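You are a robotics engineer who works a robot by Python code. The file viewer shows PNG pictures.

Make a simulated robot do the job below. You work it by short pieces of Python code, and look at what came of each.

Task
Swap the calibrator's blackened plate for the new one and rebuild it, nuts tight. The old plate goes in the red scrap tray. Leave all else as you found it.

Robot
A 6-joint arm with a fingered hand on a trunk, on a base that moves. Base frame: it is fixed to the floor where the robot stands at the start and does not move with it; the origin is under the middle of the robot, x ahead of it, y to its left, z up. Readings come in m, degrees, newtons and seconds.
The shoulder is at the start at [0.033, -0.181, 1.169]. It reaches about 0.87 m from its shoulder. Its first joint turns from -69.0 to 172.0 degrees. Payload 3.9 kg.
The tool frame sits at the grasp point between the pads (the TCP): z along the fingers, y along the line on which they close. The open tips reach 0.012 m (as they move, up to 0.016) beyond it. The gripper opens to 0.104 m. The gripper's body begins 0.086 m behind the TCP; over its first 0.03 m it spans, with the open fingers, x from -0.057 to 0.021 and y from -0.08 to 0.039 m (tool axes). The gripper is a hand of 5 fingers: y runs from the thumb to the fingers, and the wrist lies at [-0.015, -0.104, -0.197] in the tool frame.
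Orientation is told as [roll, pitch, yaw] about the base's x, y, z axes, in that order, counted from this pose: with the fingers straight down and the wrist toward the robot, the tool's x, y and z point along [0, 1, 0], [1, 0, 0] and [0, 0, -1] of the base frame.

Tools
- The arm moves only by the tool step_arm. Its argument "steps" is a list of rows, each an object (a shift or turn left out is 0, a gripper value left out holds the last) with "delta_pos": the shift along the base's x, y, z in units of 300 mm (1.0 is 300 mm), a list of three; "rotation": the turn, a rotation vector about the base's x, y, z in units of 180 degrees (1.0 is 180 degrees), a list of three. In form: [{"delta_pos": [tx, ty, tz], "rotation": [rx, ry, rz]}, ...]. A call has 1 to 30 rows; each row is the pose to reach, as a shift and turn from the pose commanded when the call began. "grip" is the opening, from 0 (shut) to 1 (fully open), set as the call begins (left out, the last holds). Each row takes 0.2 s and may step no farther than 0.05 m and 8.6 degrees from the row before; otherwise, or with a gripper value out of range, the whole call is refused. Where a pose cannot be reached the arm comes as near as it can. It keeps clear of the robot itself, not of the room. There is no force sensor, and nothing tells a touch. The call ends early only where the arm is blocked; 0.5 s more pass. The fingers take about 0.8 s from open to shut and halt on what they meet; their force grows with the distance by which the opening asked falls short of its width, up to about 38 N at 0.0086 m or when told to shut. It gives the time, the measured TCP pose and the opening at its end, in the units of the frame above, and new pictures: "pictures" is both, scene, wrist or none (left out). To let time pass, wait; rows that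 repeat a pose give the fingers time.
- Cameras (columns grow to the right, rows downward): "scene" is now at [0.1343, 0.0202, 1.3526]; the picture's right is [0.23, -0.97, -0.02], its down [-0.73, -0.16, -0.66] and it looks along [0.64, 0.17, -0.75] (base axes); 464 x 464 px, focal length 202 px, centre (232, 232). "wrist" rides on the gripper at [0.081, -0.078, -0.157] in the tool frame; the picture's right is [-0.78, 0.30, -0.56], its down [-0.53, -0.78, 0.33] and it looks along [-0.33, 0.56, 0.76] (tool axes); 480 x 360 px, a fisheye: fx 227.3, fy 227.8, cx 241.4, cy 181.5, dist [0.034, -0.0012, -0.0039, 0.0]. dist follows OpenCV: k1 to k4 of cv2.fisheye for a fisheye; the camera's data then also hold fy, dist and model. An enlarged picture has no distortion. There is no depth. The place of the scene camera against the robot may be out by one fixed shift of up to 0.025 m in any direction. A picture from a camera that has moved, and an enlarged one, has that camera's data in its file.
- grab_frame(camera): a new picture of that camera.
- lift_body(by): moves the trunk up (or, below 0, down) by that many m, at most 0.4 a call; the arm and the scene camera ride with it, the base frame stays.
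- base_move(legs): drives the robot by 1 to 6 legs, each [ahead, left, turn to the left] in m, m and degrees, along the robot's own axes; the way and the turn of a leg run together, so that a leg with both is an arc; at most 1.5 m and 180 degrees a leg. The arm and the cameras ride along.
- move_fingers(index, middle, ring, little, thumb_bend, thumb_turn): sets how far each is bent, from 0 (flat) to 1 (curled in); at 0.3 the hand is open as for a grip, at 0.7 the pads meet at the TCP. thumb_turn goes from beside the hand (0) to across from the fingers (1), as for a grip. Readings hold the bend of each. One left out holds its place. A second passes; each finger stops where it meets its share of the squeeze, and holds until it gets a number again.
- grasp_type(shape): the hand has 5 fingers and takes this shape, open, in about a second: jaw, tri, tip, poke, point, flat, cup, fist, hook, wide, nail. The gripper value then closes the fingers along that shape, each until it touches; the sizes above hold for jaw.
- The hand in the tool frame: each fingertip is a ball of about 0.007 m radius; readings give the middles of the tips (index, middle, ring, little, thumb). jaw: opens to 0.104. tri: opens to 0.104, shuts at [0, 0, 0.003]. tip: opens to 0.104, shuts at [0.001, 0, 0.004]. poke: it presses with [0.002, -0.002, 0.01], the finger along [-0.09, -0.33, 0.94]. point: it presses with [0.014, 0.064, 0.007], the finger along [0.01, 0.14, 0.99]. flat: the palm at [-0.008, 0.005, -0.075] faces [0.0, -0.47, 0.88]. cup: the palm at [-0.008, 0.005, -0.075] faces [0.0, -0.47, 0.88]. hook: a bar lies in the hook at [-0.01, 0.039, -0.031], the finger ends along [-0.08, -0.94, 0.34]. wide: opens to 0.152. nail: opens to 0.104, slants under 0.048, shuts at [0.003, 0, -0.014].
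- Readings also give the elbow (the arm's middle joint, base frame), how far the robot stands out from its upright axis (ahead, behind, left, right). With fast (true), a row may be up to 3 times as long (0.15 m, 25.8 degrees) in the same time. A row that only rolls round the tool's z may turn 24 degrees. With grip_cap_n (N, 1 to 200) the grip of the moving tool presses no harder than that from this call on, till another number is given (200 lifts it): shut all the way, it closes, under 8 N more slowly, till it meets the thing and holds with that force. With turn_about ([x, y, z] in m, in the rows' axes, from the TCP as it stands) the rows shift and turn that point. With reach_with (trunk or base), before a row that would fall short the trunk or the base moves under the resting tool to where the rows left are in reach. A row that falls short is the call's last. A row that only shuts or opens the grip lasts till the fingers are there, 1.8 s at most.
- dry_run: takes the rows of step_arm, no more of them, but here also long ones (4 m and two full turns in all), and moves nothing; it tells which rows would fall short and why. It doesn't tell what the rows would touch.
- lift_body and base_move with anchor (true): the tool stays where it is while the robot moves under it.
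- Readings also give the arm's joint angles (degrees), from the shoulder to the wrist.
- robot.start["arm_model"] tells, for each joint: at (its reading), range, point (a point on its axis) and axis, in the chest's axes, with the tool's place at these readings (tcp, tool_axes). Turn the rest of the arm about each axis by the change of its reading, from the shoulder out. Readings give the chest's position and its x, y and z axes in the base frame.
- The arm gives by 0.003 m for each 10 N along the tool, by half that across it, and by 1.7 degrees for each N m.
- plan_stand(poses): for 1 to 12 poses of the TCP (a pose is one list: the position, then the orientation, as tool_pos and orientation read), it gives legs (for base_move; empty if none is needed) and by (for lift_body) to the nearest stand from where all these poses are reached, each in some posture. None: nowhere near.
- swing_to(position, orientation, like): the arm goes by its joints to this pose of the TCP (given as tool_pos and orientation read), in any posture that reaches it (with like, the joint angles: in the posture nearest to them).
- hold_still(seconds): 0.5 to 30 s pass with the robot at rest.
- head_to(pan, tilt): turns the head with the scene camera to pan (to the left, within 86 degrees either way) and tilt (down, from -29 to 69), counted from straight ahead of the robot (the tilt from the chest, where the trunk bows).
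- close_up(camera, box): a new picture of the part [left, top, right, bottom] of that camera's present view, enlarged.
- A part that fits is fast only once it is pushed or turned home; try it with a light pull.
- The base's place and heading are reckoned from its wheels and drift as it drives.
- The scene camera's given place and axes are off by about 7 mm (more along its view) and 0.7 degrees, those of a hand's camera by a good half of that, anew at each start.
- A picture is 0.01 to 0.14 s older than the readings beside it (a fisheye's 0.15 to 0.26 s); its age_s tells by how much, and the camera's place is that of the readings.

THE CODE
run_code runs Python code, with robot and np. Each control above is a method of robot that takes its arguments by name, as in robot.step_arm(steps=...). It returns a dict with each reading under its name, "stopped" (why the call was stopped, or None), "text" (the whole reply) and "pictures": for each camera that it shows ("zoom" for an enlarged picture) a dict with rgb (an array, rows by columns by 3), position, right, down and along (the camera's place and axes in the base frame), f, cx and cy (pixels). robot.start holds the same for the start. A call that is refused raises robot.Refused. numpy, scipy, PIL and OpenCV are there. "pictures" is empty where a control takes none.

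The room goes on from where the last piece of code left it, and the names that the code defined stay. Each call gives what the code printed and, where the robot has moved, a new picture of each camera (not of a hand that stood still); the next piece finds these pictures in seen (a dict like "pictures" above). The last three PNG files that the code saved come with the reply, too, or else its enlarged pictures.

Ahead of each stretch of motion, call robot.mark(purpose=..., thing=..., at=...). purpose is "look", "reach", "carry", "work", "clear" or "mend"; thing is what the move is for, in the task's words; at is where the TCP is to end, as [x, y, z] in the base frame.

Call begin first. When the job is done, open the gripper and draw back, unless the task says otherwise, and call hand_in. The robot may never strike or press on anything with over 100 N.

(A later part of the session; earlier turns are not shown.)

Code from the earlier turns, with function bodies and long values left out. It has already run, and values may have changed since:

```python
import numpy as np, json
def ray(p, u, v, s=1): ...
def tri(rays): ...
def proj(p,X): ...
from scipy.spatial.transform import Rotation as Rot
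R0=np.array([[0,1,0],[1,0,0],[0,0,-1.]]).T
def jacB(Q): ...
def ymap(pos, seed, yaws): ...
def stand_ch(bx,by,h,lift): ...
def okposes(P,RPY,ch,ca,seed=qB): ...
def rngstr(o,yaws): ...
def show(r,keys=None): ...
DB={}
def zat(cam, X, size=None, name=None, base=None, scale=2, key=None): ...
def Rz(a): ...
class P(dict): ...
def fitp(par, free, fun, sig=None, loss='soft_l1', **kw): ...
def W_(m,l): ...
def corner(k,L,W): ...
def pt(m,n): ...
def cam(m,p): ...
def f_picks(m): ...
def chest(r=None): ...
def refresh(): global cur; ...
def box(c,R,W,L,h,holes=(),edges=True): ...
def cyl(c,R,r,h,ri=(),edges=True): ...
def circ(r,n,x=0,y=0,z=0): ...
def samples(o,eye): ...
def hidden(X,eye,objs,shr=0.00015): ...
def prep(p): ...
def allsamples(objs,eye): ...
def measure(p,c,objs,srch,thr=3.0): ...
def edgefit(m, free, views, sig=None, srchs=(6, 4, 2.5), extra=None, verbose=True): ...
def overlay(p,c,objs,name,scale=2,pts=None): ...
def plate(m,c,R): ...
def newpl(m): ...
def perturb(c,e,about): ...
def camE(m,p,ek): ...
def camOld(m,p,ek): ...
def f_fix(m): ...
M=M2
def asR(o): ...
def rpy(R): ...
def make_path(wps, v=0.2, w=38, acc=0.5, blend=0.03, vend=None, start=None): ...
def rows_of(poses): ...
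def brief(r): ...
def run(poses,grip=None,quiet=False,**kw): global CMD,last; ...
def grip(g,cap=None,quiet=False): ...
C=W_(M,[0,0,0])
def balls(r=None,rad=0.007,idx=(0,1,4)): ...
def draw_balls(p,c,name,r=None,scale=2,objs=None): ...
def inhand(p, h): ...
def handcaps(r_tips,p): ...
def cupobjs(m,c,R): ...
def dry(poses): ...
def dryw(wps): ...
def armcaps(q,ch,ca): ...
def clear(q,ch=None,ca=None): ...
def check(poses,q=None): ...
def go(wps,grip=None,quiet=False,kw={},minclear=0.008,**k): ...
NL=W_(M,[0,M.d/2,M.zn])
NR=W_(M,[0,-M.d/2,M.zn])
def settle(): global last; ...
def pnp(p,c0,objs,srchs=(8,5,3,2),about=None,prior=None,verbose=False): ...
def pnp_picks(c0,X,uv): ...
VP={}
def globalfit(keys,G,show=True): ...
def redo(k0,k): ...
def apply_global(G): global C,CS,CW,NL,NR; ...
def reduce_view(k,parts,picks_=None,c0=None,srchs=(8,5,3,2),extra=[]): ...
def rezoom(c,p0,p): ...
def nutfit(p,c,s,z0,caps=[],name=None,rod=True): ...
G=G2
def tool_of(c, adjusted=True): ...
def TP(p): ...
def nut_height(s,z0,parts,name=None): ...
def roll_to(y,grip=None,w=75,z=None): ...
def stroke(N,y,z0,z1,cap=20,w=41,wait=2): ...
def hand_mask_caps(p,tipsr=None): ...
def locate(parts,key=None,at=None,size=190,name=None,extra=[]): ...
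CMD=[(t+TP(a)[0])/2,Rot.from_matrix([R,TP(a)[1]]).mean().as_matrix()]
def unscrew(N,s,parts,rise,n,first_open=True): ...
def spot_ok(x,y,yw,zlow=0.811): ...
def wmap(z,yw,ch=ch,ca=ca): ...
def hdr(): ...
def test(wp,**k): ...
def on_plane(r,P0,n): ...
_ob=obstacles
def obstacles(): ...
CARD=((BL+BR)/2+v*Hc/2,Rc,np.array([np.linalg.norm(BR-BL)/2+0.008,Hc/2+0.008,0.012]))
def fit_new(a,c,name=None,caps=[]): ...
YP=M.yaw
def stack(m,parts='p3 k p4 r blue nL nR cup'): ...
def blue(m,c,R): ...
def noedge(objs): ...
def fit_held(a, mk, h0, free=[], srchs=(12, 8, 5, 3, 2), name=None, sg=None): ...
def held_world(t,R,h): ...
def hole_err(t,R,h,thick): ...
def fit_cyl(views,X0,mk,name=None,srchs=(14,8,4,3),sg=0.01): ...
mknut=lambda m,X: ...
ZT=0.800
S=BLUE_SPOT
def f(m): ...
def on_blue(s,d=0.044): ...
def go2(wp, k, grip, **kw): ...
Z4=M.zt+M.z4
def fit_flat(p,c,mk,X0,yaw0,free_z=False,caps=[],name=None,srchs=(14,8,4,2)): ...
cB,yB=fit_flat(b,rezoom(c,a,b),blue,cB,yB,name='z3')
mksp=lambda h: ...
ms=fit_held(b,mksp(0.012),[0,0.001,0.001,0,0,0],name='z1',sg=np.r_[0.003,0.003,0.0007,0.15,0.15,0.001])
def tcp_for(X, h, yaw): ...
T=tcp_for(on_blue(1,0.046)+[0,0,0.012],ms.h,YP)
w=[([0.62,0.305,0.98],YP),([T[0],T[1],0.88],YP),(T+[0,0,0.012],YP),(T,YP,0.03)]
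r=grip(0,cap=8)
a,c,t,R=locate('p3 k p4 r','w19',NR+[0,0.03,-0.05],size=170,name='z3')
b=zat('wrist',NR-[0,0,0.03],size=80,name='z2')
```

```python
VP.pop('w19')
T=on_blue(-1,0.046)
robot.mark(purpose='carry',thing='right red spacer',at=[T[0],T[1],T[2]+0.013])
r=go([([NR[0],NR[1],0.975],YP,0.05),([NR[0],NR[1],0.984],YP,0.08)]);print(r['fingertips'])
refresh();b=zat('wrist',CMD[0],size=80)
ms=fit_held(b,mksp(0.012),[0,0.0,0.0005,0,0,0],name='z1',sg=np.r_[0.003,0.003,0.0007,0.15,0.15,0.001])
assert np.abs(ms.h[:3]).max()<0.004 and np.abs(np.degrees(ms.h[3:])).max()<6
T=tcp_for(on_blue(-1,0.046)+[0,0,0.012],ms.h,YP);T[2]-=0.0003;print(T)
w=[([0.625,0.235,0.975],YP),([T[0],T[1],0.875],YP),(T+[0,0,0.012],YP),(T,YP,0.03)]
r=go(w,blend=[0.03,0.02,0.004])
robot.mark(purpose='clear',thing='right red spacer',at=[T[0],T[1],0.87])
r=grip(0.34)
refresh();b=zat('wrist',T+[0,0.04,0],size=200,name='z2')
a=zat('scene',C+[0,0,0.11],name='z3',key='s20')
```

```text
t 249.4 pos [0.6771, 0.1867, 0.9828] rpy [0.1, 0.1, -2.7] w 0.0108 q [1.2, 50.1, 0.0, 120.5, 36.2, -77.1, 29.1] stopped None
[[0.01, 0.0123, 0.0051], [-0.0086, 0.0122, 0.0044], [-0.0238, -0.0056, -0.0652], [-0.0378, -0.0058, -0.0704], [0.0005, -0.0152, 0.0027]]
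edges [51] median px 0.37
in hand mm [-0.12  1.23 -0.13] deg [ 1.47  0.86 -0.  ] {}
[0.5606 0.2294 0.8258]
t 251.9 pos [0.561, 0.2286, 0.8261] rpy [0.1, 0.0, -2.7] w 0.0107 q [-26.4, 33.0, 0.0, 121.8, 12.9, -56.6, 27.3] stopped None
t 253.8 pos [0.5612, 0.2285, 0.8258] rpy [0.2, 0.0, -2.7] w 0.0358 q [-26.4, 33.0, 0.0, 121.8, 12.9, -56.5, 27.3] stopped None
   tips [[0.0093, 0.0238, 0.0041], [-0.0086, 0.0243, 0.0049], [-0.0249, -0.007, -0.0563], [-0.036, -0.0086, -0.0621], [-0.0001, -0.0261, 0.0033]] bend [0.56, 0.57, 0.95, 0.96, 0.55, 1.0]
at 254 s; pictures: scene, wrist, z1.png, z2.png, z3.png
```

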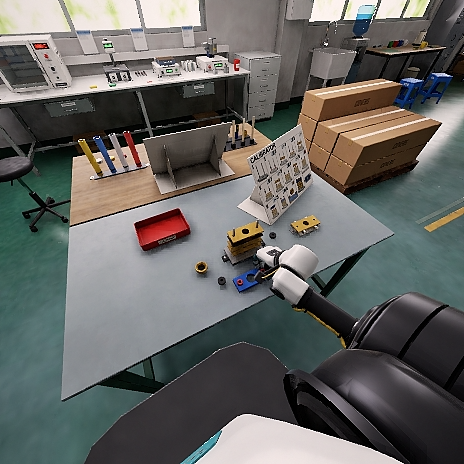

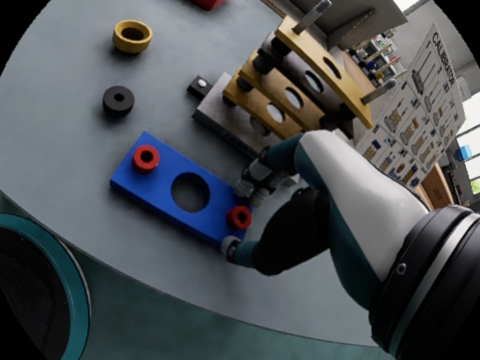

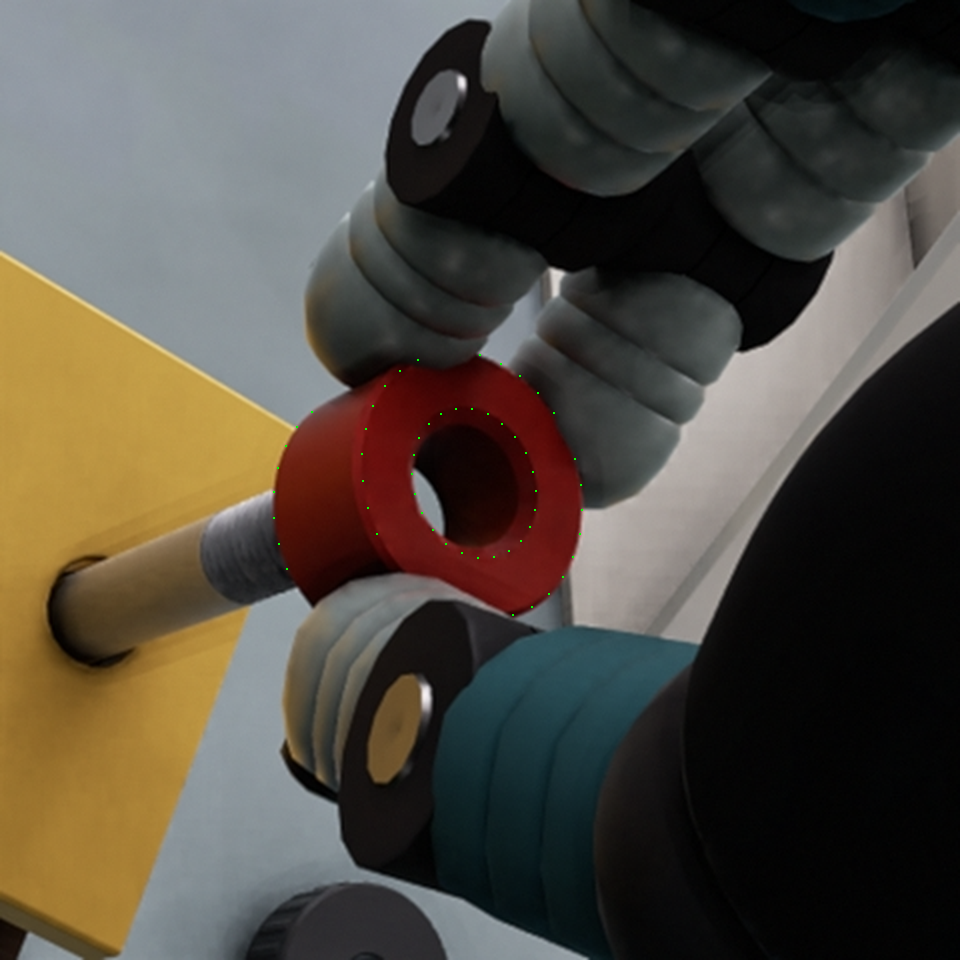

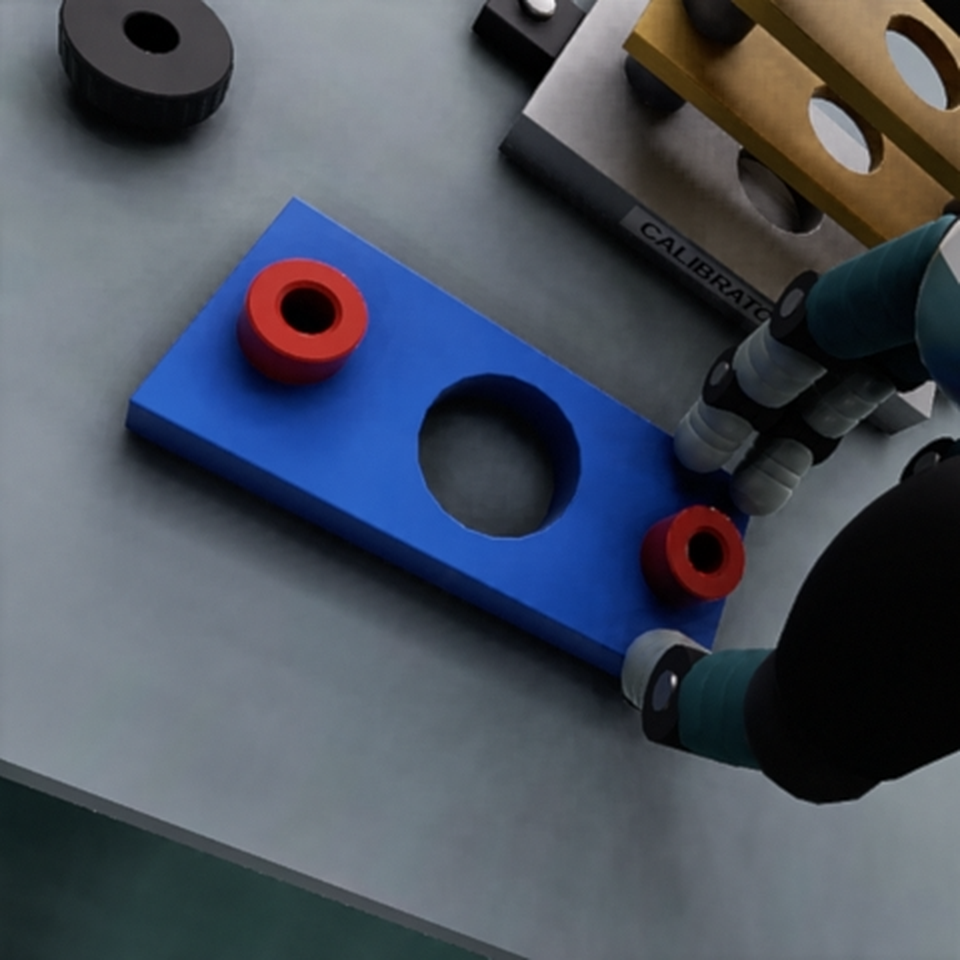

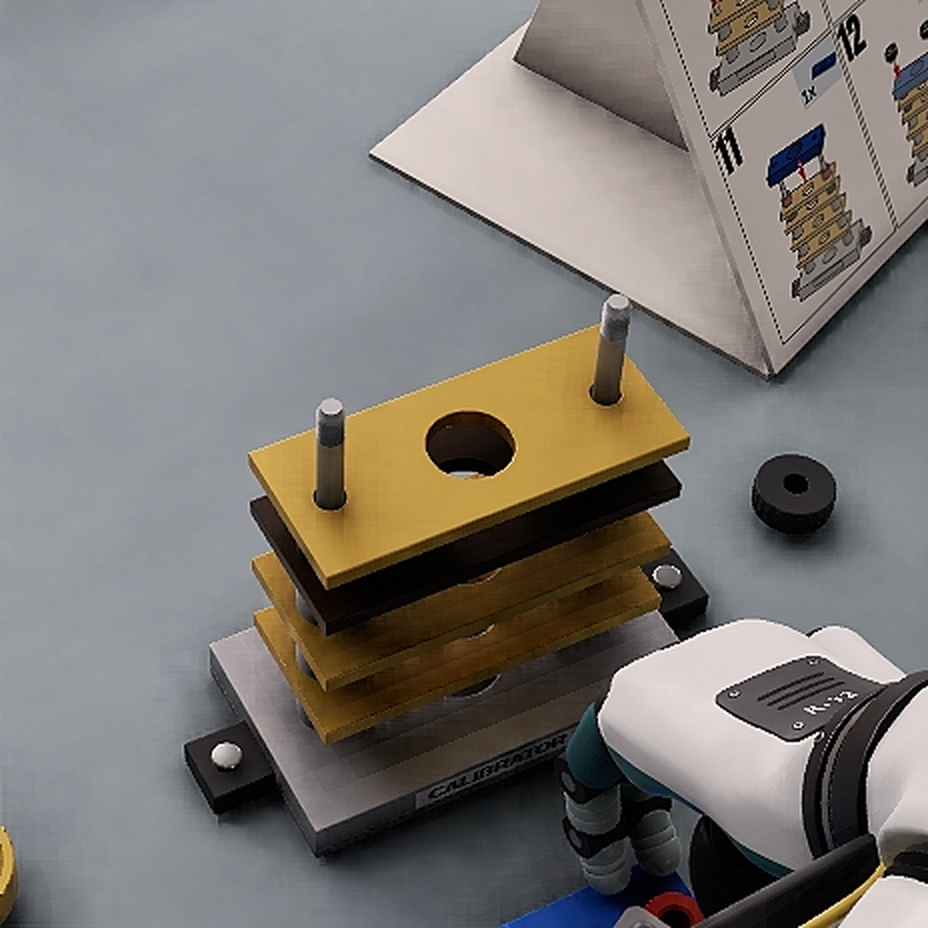

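```python
def intool(k,u,v):
    p=DB[k];t,R=TP(p);o,d=ray(cam(M,p),u,v,2);return R.T@(o-t),R.T@d
for n,obs_ in {'PIP':[('s9',463,368),('s12',539,285),('s14',657,441),('s10',600,472)],'DIP':[('s9',379,367),('s12',478,311),('s14',581,443)]}.items():
    rs=[intool(*o) for o in obs_]
    print(n,tri(rs[:2]),tri(rs[1:3]))
    for o,d in rs: print('   at x=-0.047',(o+d*(-0.047-o[0])/d[0]).round(4))
```

```text
PIP (array([-0.0506,  0.0144, -0.0423]), [0.0008, 0.0008]) (array([-0.0485,  0.019 , -0.0385]), [0.0002, 0.0002])
   at x=-0.047 [-0.047   0.0164 -0.0368]
   at x=-0.047 [-0.047   0.0229 -0.0338]
   at x=-0.047 [-0.047   0.0213 -0.0362]
   at x=-0.047 [-0.047   0.012  -0.0403]
DIP (array([-0.0423, -0.0047, -0.0458]), [0.0009, 0.0009]) (array([-0.0418, -0.004 , -0.0462]), [0.0002, 0.0002])
   at x=-0.047 [-0.047  -0.0076 -0.0504]
   at x=-0.047 [-0.047  -0.0161 -0.0601]
   at x=-0.047 [-0.047  -0.0104 -0.0544]
at 254 s; pictures: none, as the robot has not moved
```

```python
OFF=0.008
PG=W_(M,[0,OFF,0])
zg4=Z4-M.t/2+0.0026
robot.mark(purpose='reach',thing='upper brass plate',at=[PG[0],PG[1],zg4])
r=go2([([T[0],T[1],0.875],YP),([0.622,0.24,0.985],YP),([PG[0],PG[1],0.985],YP),([PG[0],PG[1],0.94],YP,0.1),([PG[0],PG[1],zg4],YP,0.05)],2,0.66,blend=[0.03,0.03,0.02,0.003])
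r=grip(0,cap=20)
refresh()
def coarse(p,c0,objs,rng_=0.003,step=0.0006):
    # search the camera's shift across its view for the most edge strength
    eye=np.array(c0['position']);X,T=allsamples(objs,eye);ok=~hidden(X,eye,objs);X=X[ok];T=T[ok];im=prep(p)
    gx=np.stack([np.gradient(im[...,i],axis=1) for i in range(3)],-1);gy=np.stack([np.gradient(im[...,i],axis=0) for i in range(3)],-1)
    uv=proj(c0,X);t=proj(c0,X+T*1e-4)-uv;t/=np.maximum(np.linalg.norm(t,axis=1,keepdims=True),1e-9);n=np.c_[-t[:,1],t[:,0]]
    v=X.mean(0)-eye;v/=np.linalg.norm(v);a=np.cross(v,[0,0,1.]);a/=np.linalg.norm(a);b=np.cross(v,a);H,W=im.shape[:2];best=(-1,None)
    for i in np.arange(-rng_,rng_+1e-6,step/2):
        for j in np.arange(-rng_,rng_+1e-6,step/2):
            d=a*i+b*j;q=np.floor(proj(c0,X-d)).astype(int);m=(q[:,0]>=0)&(q[:,0]<W)&(q[:,1]>=0)&(q[:,1]<H)
            g=np.linalg.norm(gx[q[m,1],q[m,0]]*n[m,:1]+gy[q[m,1],q[m,0]]*n[m,1:],axis=1);s=np.minimum(g,12).sum()
            if s>best[0]: best=(s,d)
    return perturb(c0,np.r_[best[1],0,0,0],eye)
def locate(parts,key=None,at=None,size=190,name=None,extra=[],a=None):
    if a is None: a=zat('wrist',C+[0,0,0.11] if at is None else at,size=size,key=key)
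    objs=stack(M,parts)+hand_mask_caps(a)+extra
    c,X=pnp(a,coarse(a,cam(M,a),objs),objs,srchs=(3,2,2),prior=np.r_[[0.001]*3,[0.001]*3],verbose=True)
    if key:
        X=X[np.linspace(0,len(X)-1,14).astype(int)];VP[key]=((X-W_(M,[0,0,0]))@Rz(M.yaw)/G.sc,proj(c,X))
    if name: overlay(a,c,objs,name)
    t,R=tool_of(c);t2,R2=TP(a)
    print('tool by stack',t,rpy(R).round(2),'| by camera reading',t2,rpy(R2).round(2),'| cmd',CMD[0],rpy(CMD[1]).round(2))
    return a,c,t,R
a,c,t,R=locate('p3 k p4','w21',C+[0,0.03,0.09],size=170,name='z1')
b=zat('wrist',C+[0,0.012,0.118],size=140,key='w21p',name='z2')
_=locate('p3 k p4 r',a=DB['w19'],name='z3')
```

```text
Traceback (most recent call last):
  File "code66", line 6, in <module>
    r=go2([([T[0],T[1],0.875],YP),([0.622,0.24,0.985],YP),([PG[0],PG[1],0.985],YP),([PG[0],PG[1],0.94],YP,0.1),([PG[0],PG[1],zg4],YP,0.05)],2,0.66,blend=[0.03,0.03,0.02,0.003])
  File "code61", line 7, in go2
    ps=make_path(wp,**kw);c=check(ps);assert c and min(c[x][0] for x in('stack','table','card'))>0.008,c
                                             ^^^^^^^^^^^^^^^^^^^^^^^^^^^^^^^^^^^^^^^^^^^^^^^^^^^^^^^^^
AssertionError: {'margin': 10.4, 'maxstep': 12.5, 'n': 11, 'q': [4.0, 26.0, 0.0, 116.0, 18.0, -81.0, 17.0], 'stack': (0.0, 'palm'), 'table': (0.08, 'palm'), 'card': (0.14, 'palm')}
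at 254 s; pictures: none, as the robot has not moved
```

```python
STACK_H=M.z4
def obstacles():
    o=_ob();o['card']=CARD;o['stack']=(W_(M,[0,0,STACK_H/2]),Rz(M.yaw),np.array([0.027,0.062,STACK_H/2]))
    for k,s in(('rodL',1),('rodR',-1)): o[k]=(W_(M,[0,s*M.d/2,M.zr/2]),np.eye(3),np.array([0.004,0.004,M.zr/2]))
    return o
w=[([T[0],T[1],0.875],YP),([0.622,0.24,0.985],YP),([PG[0],PG[1],0.985],YP),([PG[0],PG[1],0.94],YP,0.1),([PG[0],PG[1],zg4],YP,0.05)]
print(test(w,blend=[0.03,0.03,0.02,0.003]))
r=go2(w,2,0.66,blend=[0.03,0.03,0.02,0.003])
r=grip(0,cap=20)
refresh()
def coarse(p,c0,objs,rng_=0.003,step=0.0006):
    # search the camera's shift across its view for the most edge strength
    eye=np.array(c0['position']);X,T=allsamples(objs,eye);ok=~hidden(X,eye,objs);X=X[ok];T=T[ok];im=prep(p)
    gx=np.stack([np.gradient(im[...,i],axis=1) for i in range(3)],-1);gy=np.stack([np.gradient(im[...,i],axis=0) for i in range(3)],-1)
    uv=proj(c0,X);t=proj(c0,X+T*1e-4)-uv;t/=np.maximum(np.linalg.norm(t,axis=1,keepdims=True),1e-9);n=np.c_[-t[:,1],t[:,0]]
    v=X.mean(0)-eye;v/=np.linalg.norm(v);a=np.cross(v,[0,0,1.]);a/=np.linalg.norm(a);b=np.cross(v,a);H,W=im.shape[:2];best=(-1,None)
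    for i in np.arange(-rng_,rng_+1e-6,step/2):
        for j in np.arange(-rng_,rng_+1e-6,step/2):
            d=a*i+b*j;q=np.floor(proj(c0,X-d)).astype(int);m=(q[:,0]>=0)&(q[:,0]<W)&(q[:,1]>=0)&(q[:,1]<H)
            g=np.linalg.norm(gx[q[m,1],q[m,0]]*n[m,:1]+gy[q[m,1],q[m,0]]*n[m,1:],axis=1);s=np.minimum(g,12).sum()
            if s>best[0]: best=(s,d)
    return perturb(c0,np.r_[best[1],0,0,0],eye)
def locate(parts,key=None,at=None,size=190,name=None,extra=[],a=None):
    if a is None: a=zat('wrist',C+[0,0,0.11] if at is None else at,size=size,key=key)
    objs=stack(M,parts)+hand_mask_caps(a)+extra
    c,X=pnp(a,coarse(a,cam(M,a),objs),objs,srchs=(3,2,2),prior=np.r_[[0.001]*3,[0.001]*3],verbose=True)
    if key:
        X=X[np.linspace(0,len(X)-1,14).astype(int)];VP[key]=((X-W_(M,[0,0,0]))@Rz(M.yaw)/G.sc,proj(c,X))
    if name: overlay(a,c,objs,name)
    t,R=tool_of(c);t2,R2=TP(a)
    print('tool by stack',t,rpy(R).round(2),'| by camera reading',t2,rpy(R2).round(2),'| cmd',CMD[0],rpy(CMD[1]).round(2))
    return a,c,t,R
a,c,t,R=locate('p3 k p4','w21',C+[0,0.03,0.09],size=170,name='z1')
b=zat('wrist',C+[0,0.012,0.118],size=140,key='w21p',name='z2')
_=locate('p3 k p4 r',a=DB['w19'],name='z3')
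```

```text
('every row is in reach', {'margin': 10.4, 'maxstep': 12.5, 'n': 11, 'q': [4.0, 26.0, 0.0, 116.0, 18.0, -81.0, 17.0], 'stack': (0.041, 'palm'), 'table': (0.08, 'palm'), 'card': (0.14, 'palm'), 'rodL': (0.028, 'palm'), 'rodR': (0.015, 'palm')})
t 258.5 pos [0.6813, 0.24, 0.922] rpy [0.1, 0.2, -2.7] w 0.0677 q [3.7, 26.1, 0.0, 116.6, 18.2, -81.3, 16.7] stopped None
t 259.9 pos [0.6814, 0.2402, 0.9222] rpy [0.1, 0.2, -2.7] w 0.0467 q [3.7, 26.1, 0.0, 116.6, 18.2, -81.4, 16.7] stopped None
   tips [[0.0089, 0.0304, 0.0043], [-0.0092, 0.0302, 0.0038], [-0.0247, -0.0074, -0.0578], [-0.036, -0.0086, -0.0645], [-0.0003, -0.0306, 0.0031]] bend [0.52, 0.52, 0.97, 0.98, 0.52, 1.0]
pnp n 339 med 0.34 shift mm [ 0.5  -0.16 -1.21] deg [ 0.11  0.26 -0.05]
tool by stack [0.6817 0.2406 0.9205] [ 0.12  0.34 -2.73] | by camera reading [0.6817 0.2415 0.9217] [ 0.03  0.07 -2.68] | cmd [0.6806 0.241  0.9219] [ 0.    0.   -2.83]
pnp n 295 med 0.24 shift mm [ 0.13 -0.22 -0.55] deg [ 0.05 -0.05 -0.03]
tool by stack [0.6769 0.1864 0.9339] [ 0.12 -0.08 -2.73] | by camera reading [0.6791 0.1871 0.935 ] [ 0.07 -0.03 -2.69] | cmd [0.6806 0.241  0.9219] [ 0.    0.   -2.83]
at 260 s; pictures: scene, wrist, z1.png, z2.png, z3.png
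```

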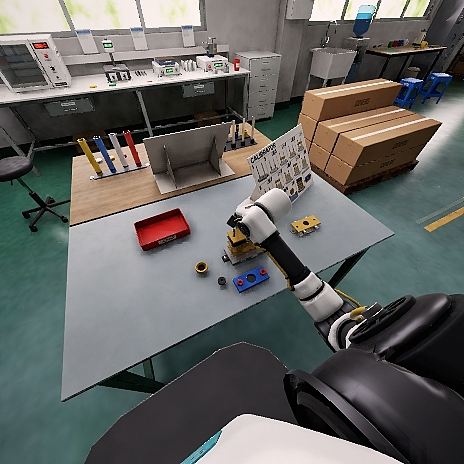

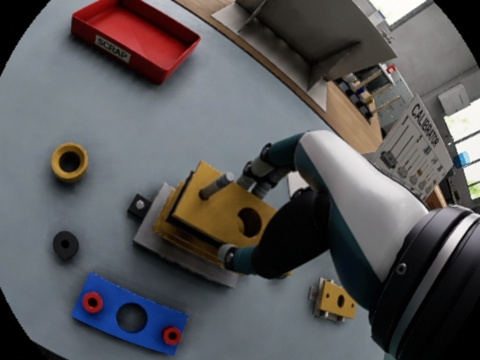

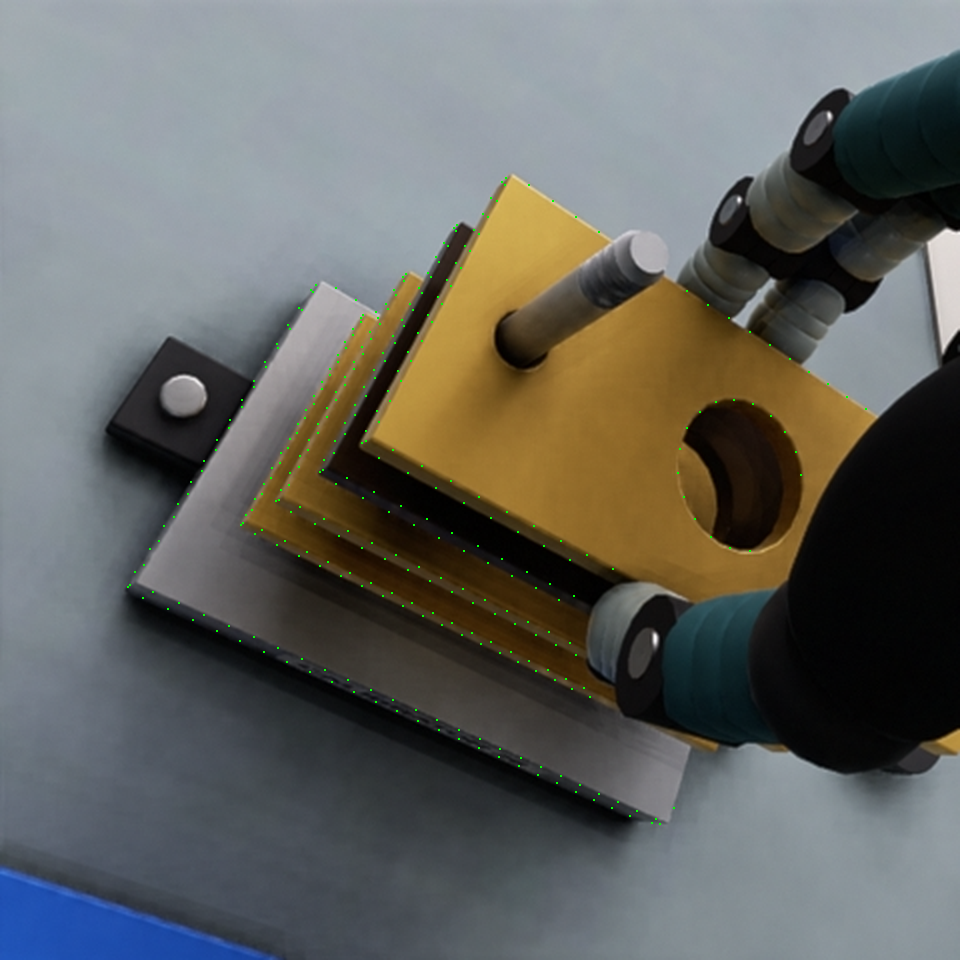

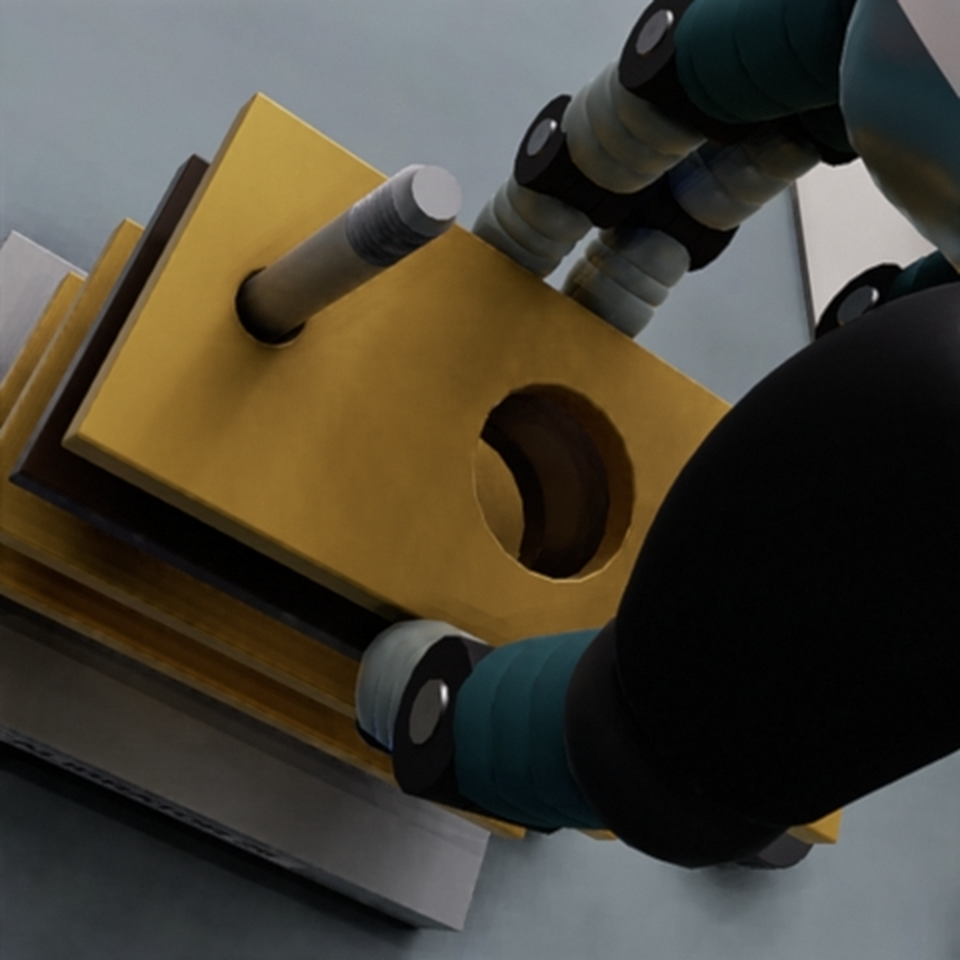

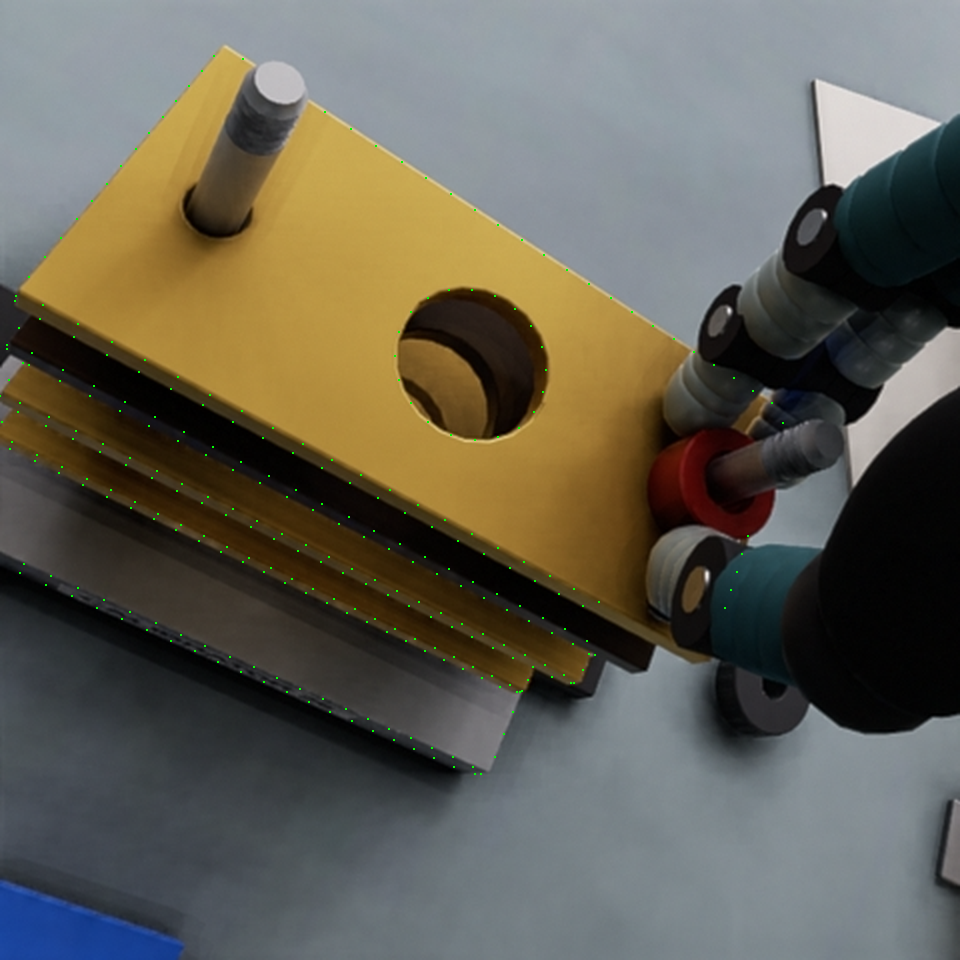

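```python
mkpl=lambda m,c,R:[plate(m,c,R)]
b=zat('wrist',C+[0,0.0,0.118],size=170,key='w21q')
rodcaps=[dict(k='cap',a=W_(M,[0,M.d/2,M.z4+0.004]),b=W_(M,[0,M.d/2,M.zr]),r=0.0045)]
mp0=fit_held(b,lambda m,c,R:[plate(m,c,R)]+rodcaps,[-0.0075,-0.001,-0.0015,0,0,0],srchs=(6,3,2),name='z3')
robot.mark(purpose='carry',thing='upper brass plate',at=[cB[0],cB[1]+OFF,0.832])
r=go([([PG[0],PG[1],0.977],YP,0.04)]);print(r['fingertips'])
settle();refresh()
b=zat('wrist',CMD[0]+[0,-0.008,0],size=170,key='w22p')
mp=fit_held(b,mkpl,mp0.h,srchs=(10,6,3,2),name='z1')
a,c,t,R=locate('p3 k','w22',C+[0,0.03,0.09],size=170,extra=noedge(mkpl(M,*inhand(b,mp.h))))
hole_err(t,R,mp.h,M.t)
s_=zat('scene',C+[0,0,0.14],name='z2',key='s22')
```

```text
edges [91] median px 0.25
in hand mm [-7.61 -1.13 -1.73] deg [ 0.37 -0.25 -0.05] {}
t 262.0 pos [0.6807, 0.2391, 0.9774] rpy [0.2, 0.2, -2.7] w 0.0432 q [7.9, 30.6, 0.0, 122.2, 22.9, -89.9, 20.5] stopped None
[[0.0089, 0.0304, 0.0043], [-0.0092, 0.0302, 0.0038], [-0.0247, -0.0049, -0.066], [-0.0374, -0.0059, -0.0716], [-0.0003, -0.0306, 0.0031]]
edges [104] median px 0.20
in hand mm [-8.19 -0.51 -0.06] deg [-0.19  3.38  0.25] {}
pnp n 322 med 0.31 shift mm [-0.08 -0.06  0.25] deg [ 0.04  0.04 -0.04]
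tool by stack [0.6812 0.2395 0.9771] [ 0.15  0.09 -2.7 ] | by camera reading [0.6812 0.2396 0.9769] [ 0.11  0.04 -2.66] | cmd [0.6806 0.241  0.977 ] [ 0.    0.   -2.83]
holes against rod tips, mm: L [ 0.26 -1.42 12.24] R [ 0.08 -1.24  6.55] plate rpy [ 3.53 -0.1  -2.95]
at 263 s; pictures: scene, wrist, z3.png, z1.png, z2.png
```

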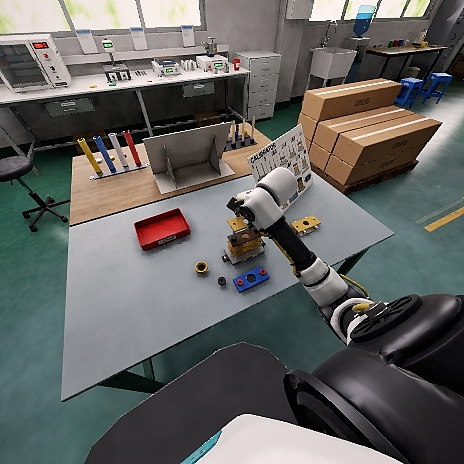

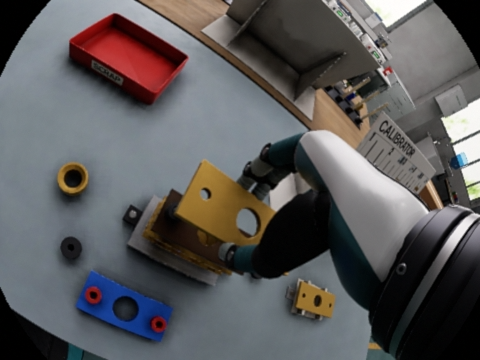

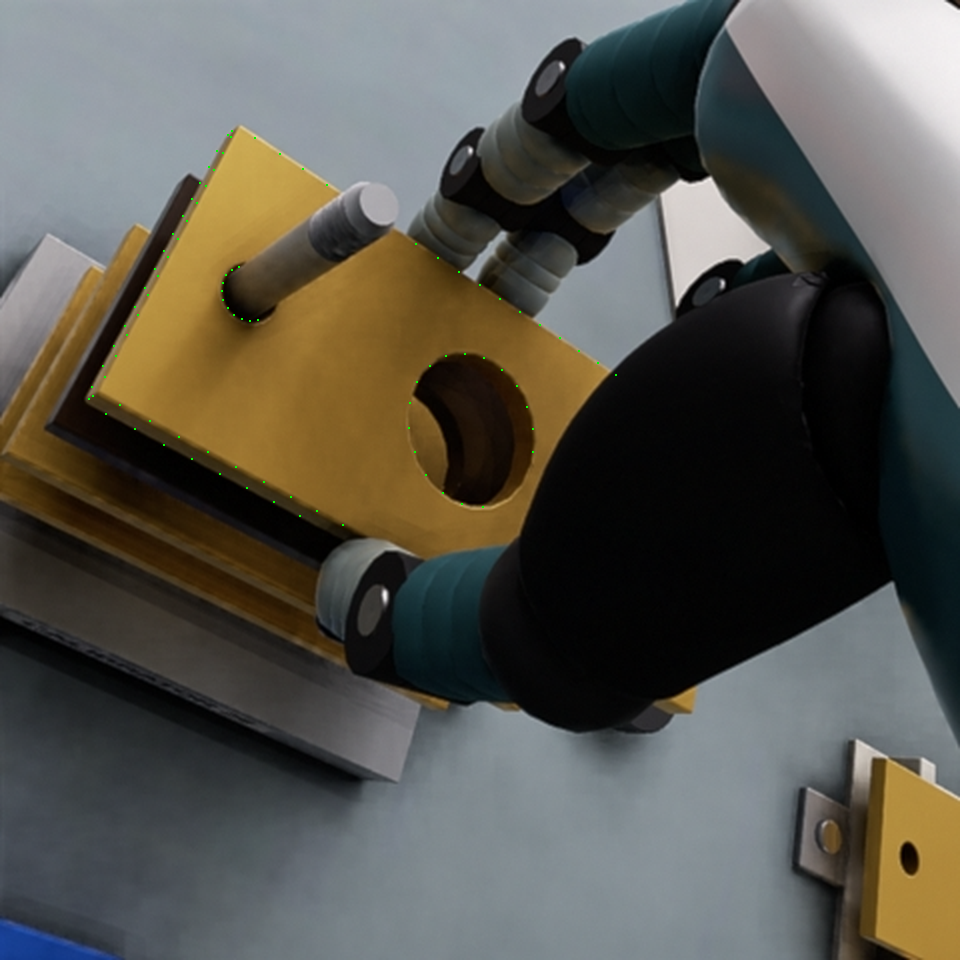

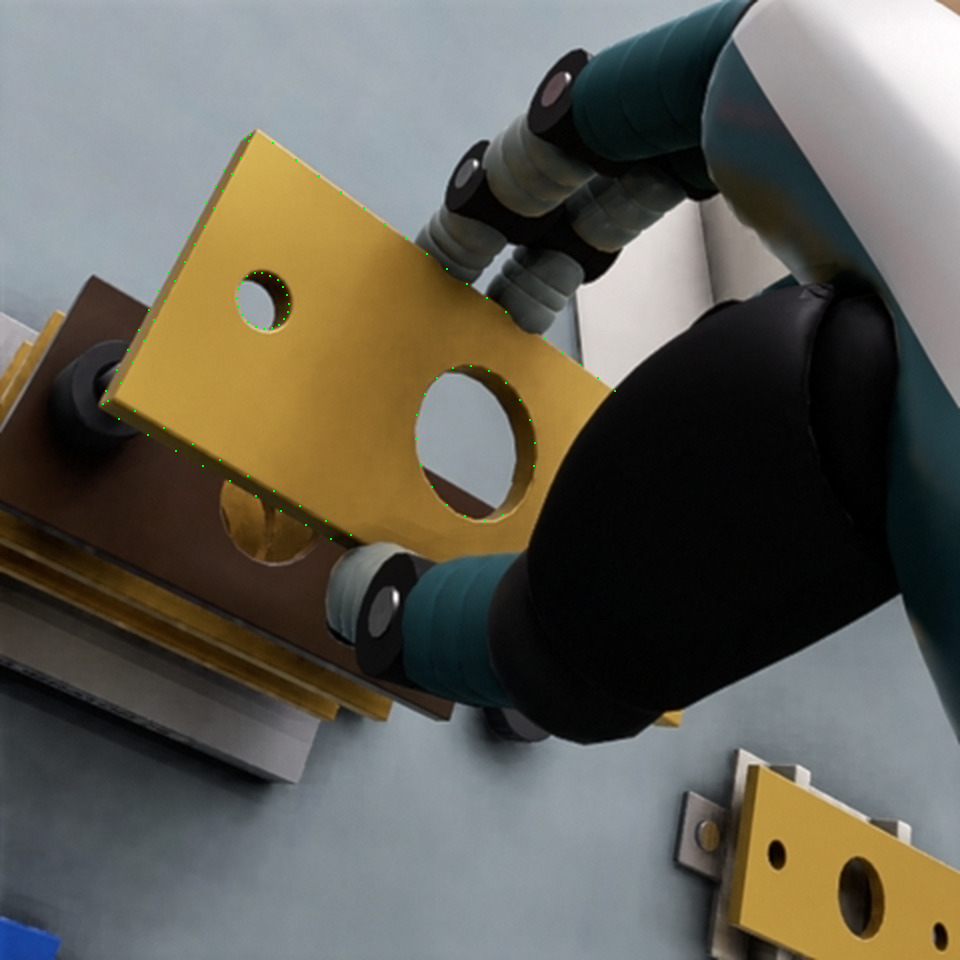

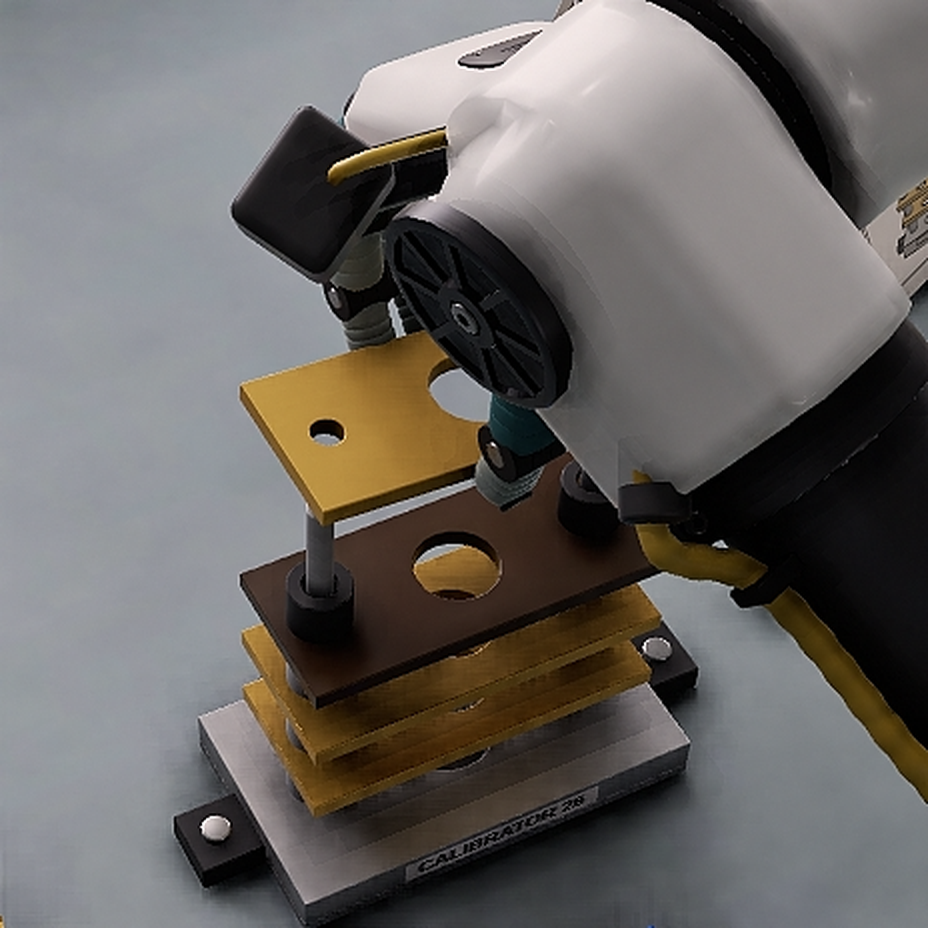

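```python
STACK_H=M.z3+0.016
def tool_for(X,Ro,h):
    R=Ro@R0@Rot.from_rotvec(h[3:6]).as_matrix().T
    return np.array(X)-R@h[:3],R
XP=cB+[0,0,0.012+M.t]
p,Rt=tool_for(XP,Rz(yB),mp.h);print(p,rpy(Rt))
w=[([0.665,0.25,0.985],YP,0.1),([0.615,0.27,0.98],Rt),([p[0],p[1],0.89],Rt),(p+[0,0,0.008],Rt,0.1)]
print(test(w,blend=[0.01,0.03,0.02],v=0.15,acc=0.35))
r=go(w,blend=[0.01,0.03,0.02],v=0.15,acc=0.35);print(r['fingertips'])
refresh()
b=zat('wrist',CMD[0]+[0,0.0,-0.005],size=190,key='w23p')
mp2=fit_held(b,mkpl,mp.h,srchs=(10,6,3,2),name='z1')
```

```text
[0.5651 0.2833 0.8315] [-3.377   0.2021 -2.7206]
('every row is in reach', {'margin': 8.6, 'maxstep': 5.1, 'n': 11, 'q': [-20.0, 12.0, 0.0, 125.0, 1.0, -69.0, 13.0], 'stack': (0.04, 'palm'), 'table': (0.083, 'palm'), 'card': (0.158, 'palm'), 'rodL': (0.057, 'palm'), 'rodR': (0.068, 'palm')})
t 265.1 pos [0.5644, 0.2824, 0.8413] rpy [-3.1, 0.4, -2.6] w 0.0433 q [-19.4, 12.6, 0.0, 125.7, 1.0, -69.8, 12.9] stopped None
[[0.0089, 0.0304, 0.0043], [-0.0092, 0.0302, 0.0038], [-0.0247, -0.0049, -0.066], [-0.0374, -0.0059, -0.0716], [-0.0003, -0.0306, 0.0031]]
edges [106] median px 0.15
in hand mm [-7.82 -1.22 -0.96] deg [-0.33  5.15  0.4 ] {}
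at 265 s; pictures: scene, wrist, z1.png
```

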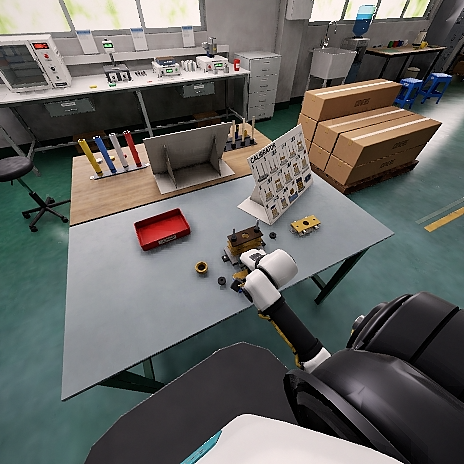

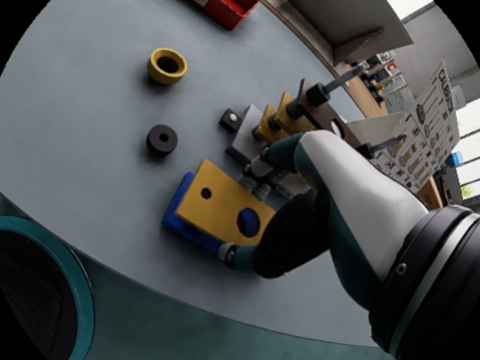

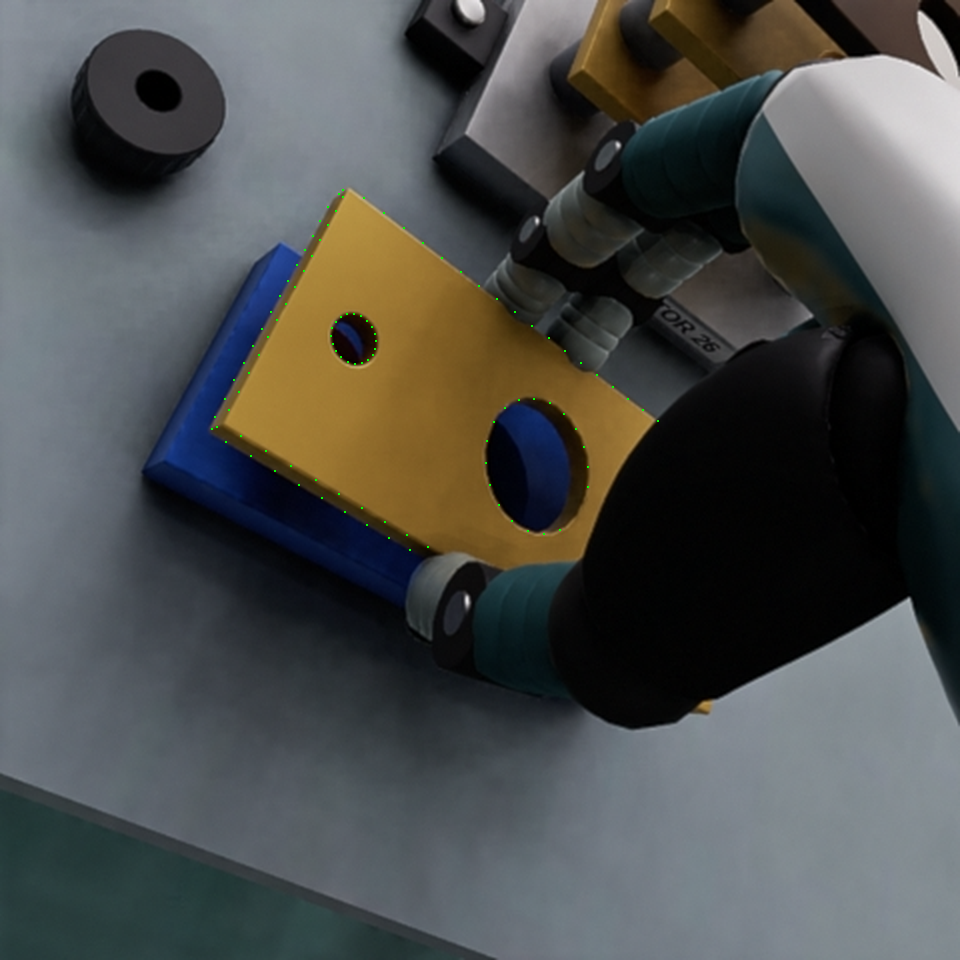

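```python
hm=mp2.h.copy();hm[:3]=(mp.h[:3]+mp2.h[:3])/2;hm[3:]=np.radians([-0.2,4.0,0.3])
p,Rt=tool_for(XP,Rz(yB),hm);p[2]-=0.0008;print(p,rpy(Rt))
r=go([(p,Rt,0.025)])
robot.mark(purpose='clear',thing='upper brass plate',at=[p[0],p[1],0.875])
r=grip(0.66)
refresh()
b=zat('wrist',XP+[0,0.01,-0.005],size=190,key='w24p')
mp3=fit_held(b,mkpl,np.r_[hm[:3],0,np.radians(4),0],srchs=(10,6,3,2),name='z1')
cP,RP=inhand(b,mp3.h);print(cP,Rot.from_matrix(RP).as_euler('xyz',degrees=True))
a=zat('scene',C+[0,0,0.10],name='z2',key='s24')
```

```text
[0.5655 0.2831 0.8302] [-3.9995  0.2103 -2.6698]
t 265.8 pos [0.5651, 0.2822, 0.8333] rpy [-3.7, 0.1, -2.7] w 0.0433 q [-19.5, 11.6, 0.0, 124.1, -0.2, -67.9, 12.2] stopped None
t 267.9 pos [0.5651, 0.2819, 0.8293] rpy [-3.7, 0.2, -2.8] w 0.0698 q [-19.4, 11.6, 0.0, 123.6, -0.2, -67.6, 12.1] stopped None
   tips [[0.0091, 0.0417, 0.0035], [-0.0087, 0.0426, 0.0043], [-0.0247, -0.0079, -0.056], [-0.0374, -0.0072, -0.0618], [-0.0002, -0.0425, 0.0032]] bend [0.43, 0.43, 0.95, 0.96, 0.43, 0.99]
edges [113] median px 0.16
in hand mm [-8.02 -1.13 -3.32] deg [0.22 3.84 0.3 ] {}
[0.5637 0.274  0.834 ] [ 0.1133  0.1518 -3.026 ]
at 268 s; pictures: scene, wrist, z1.png, z2.png
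```

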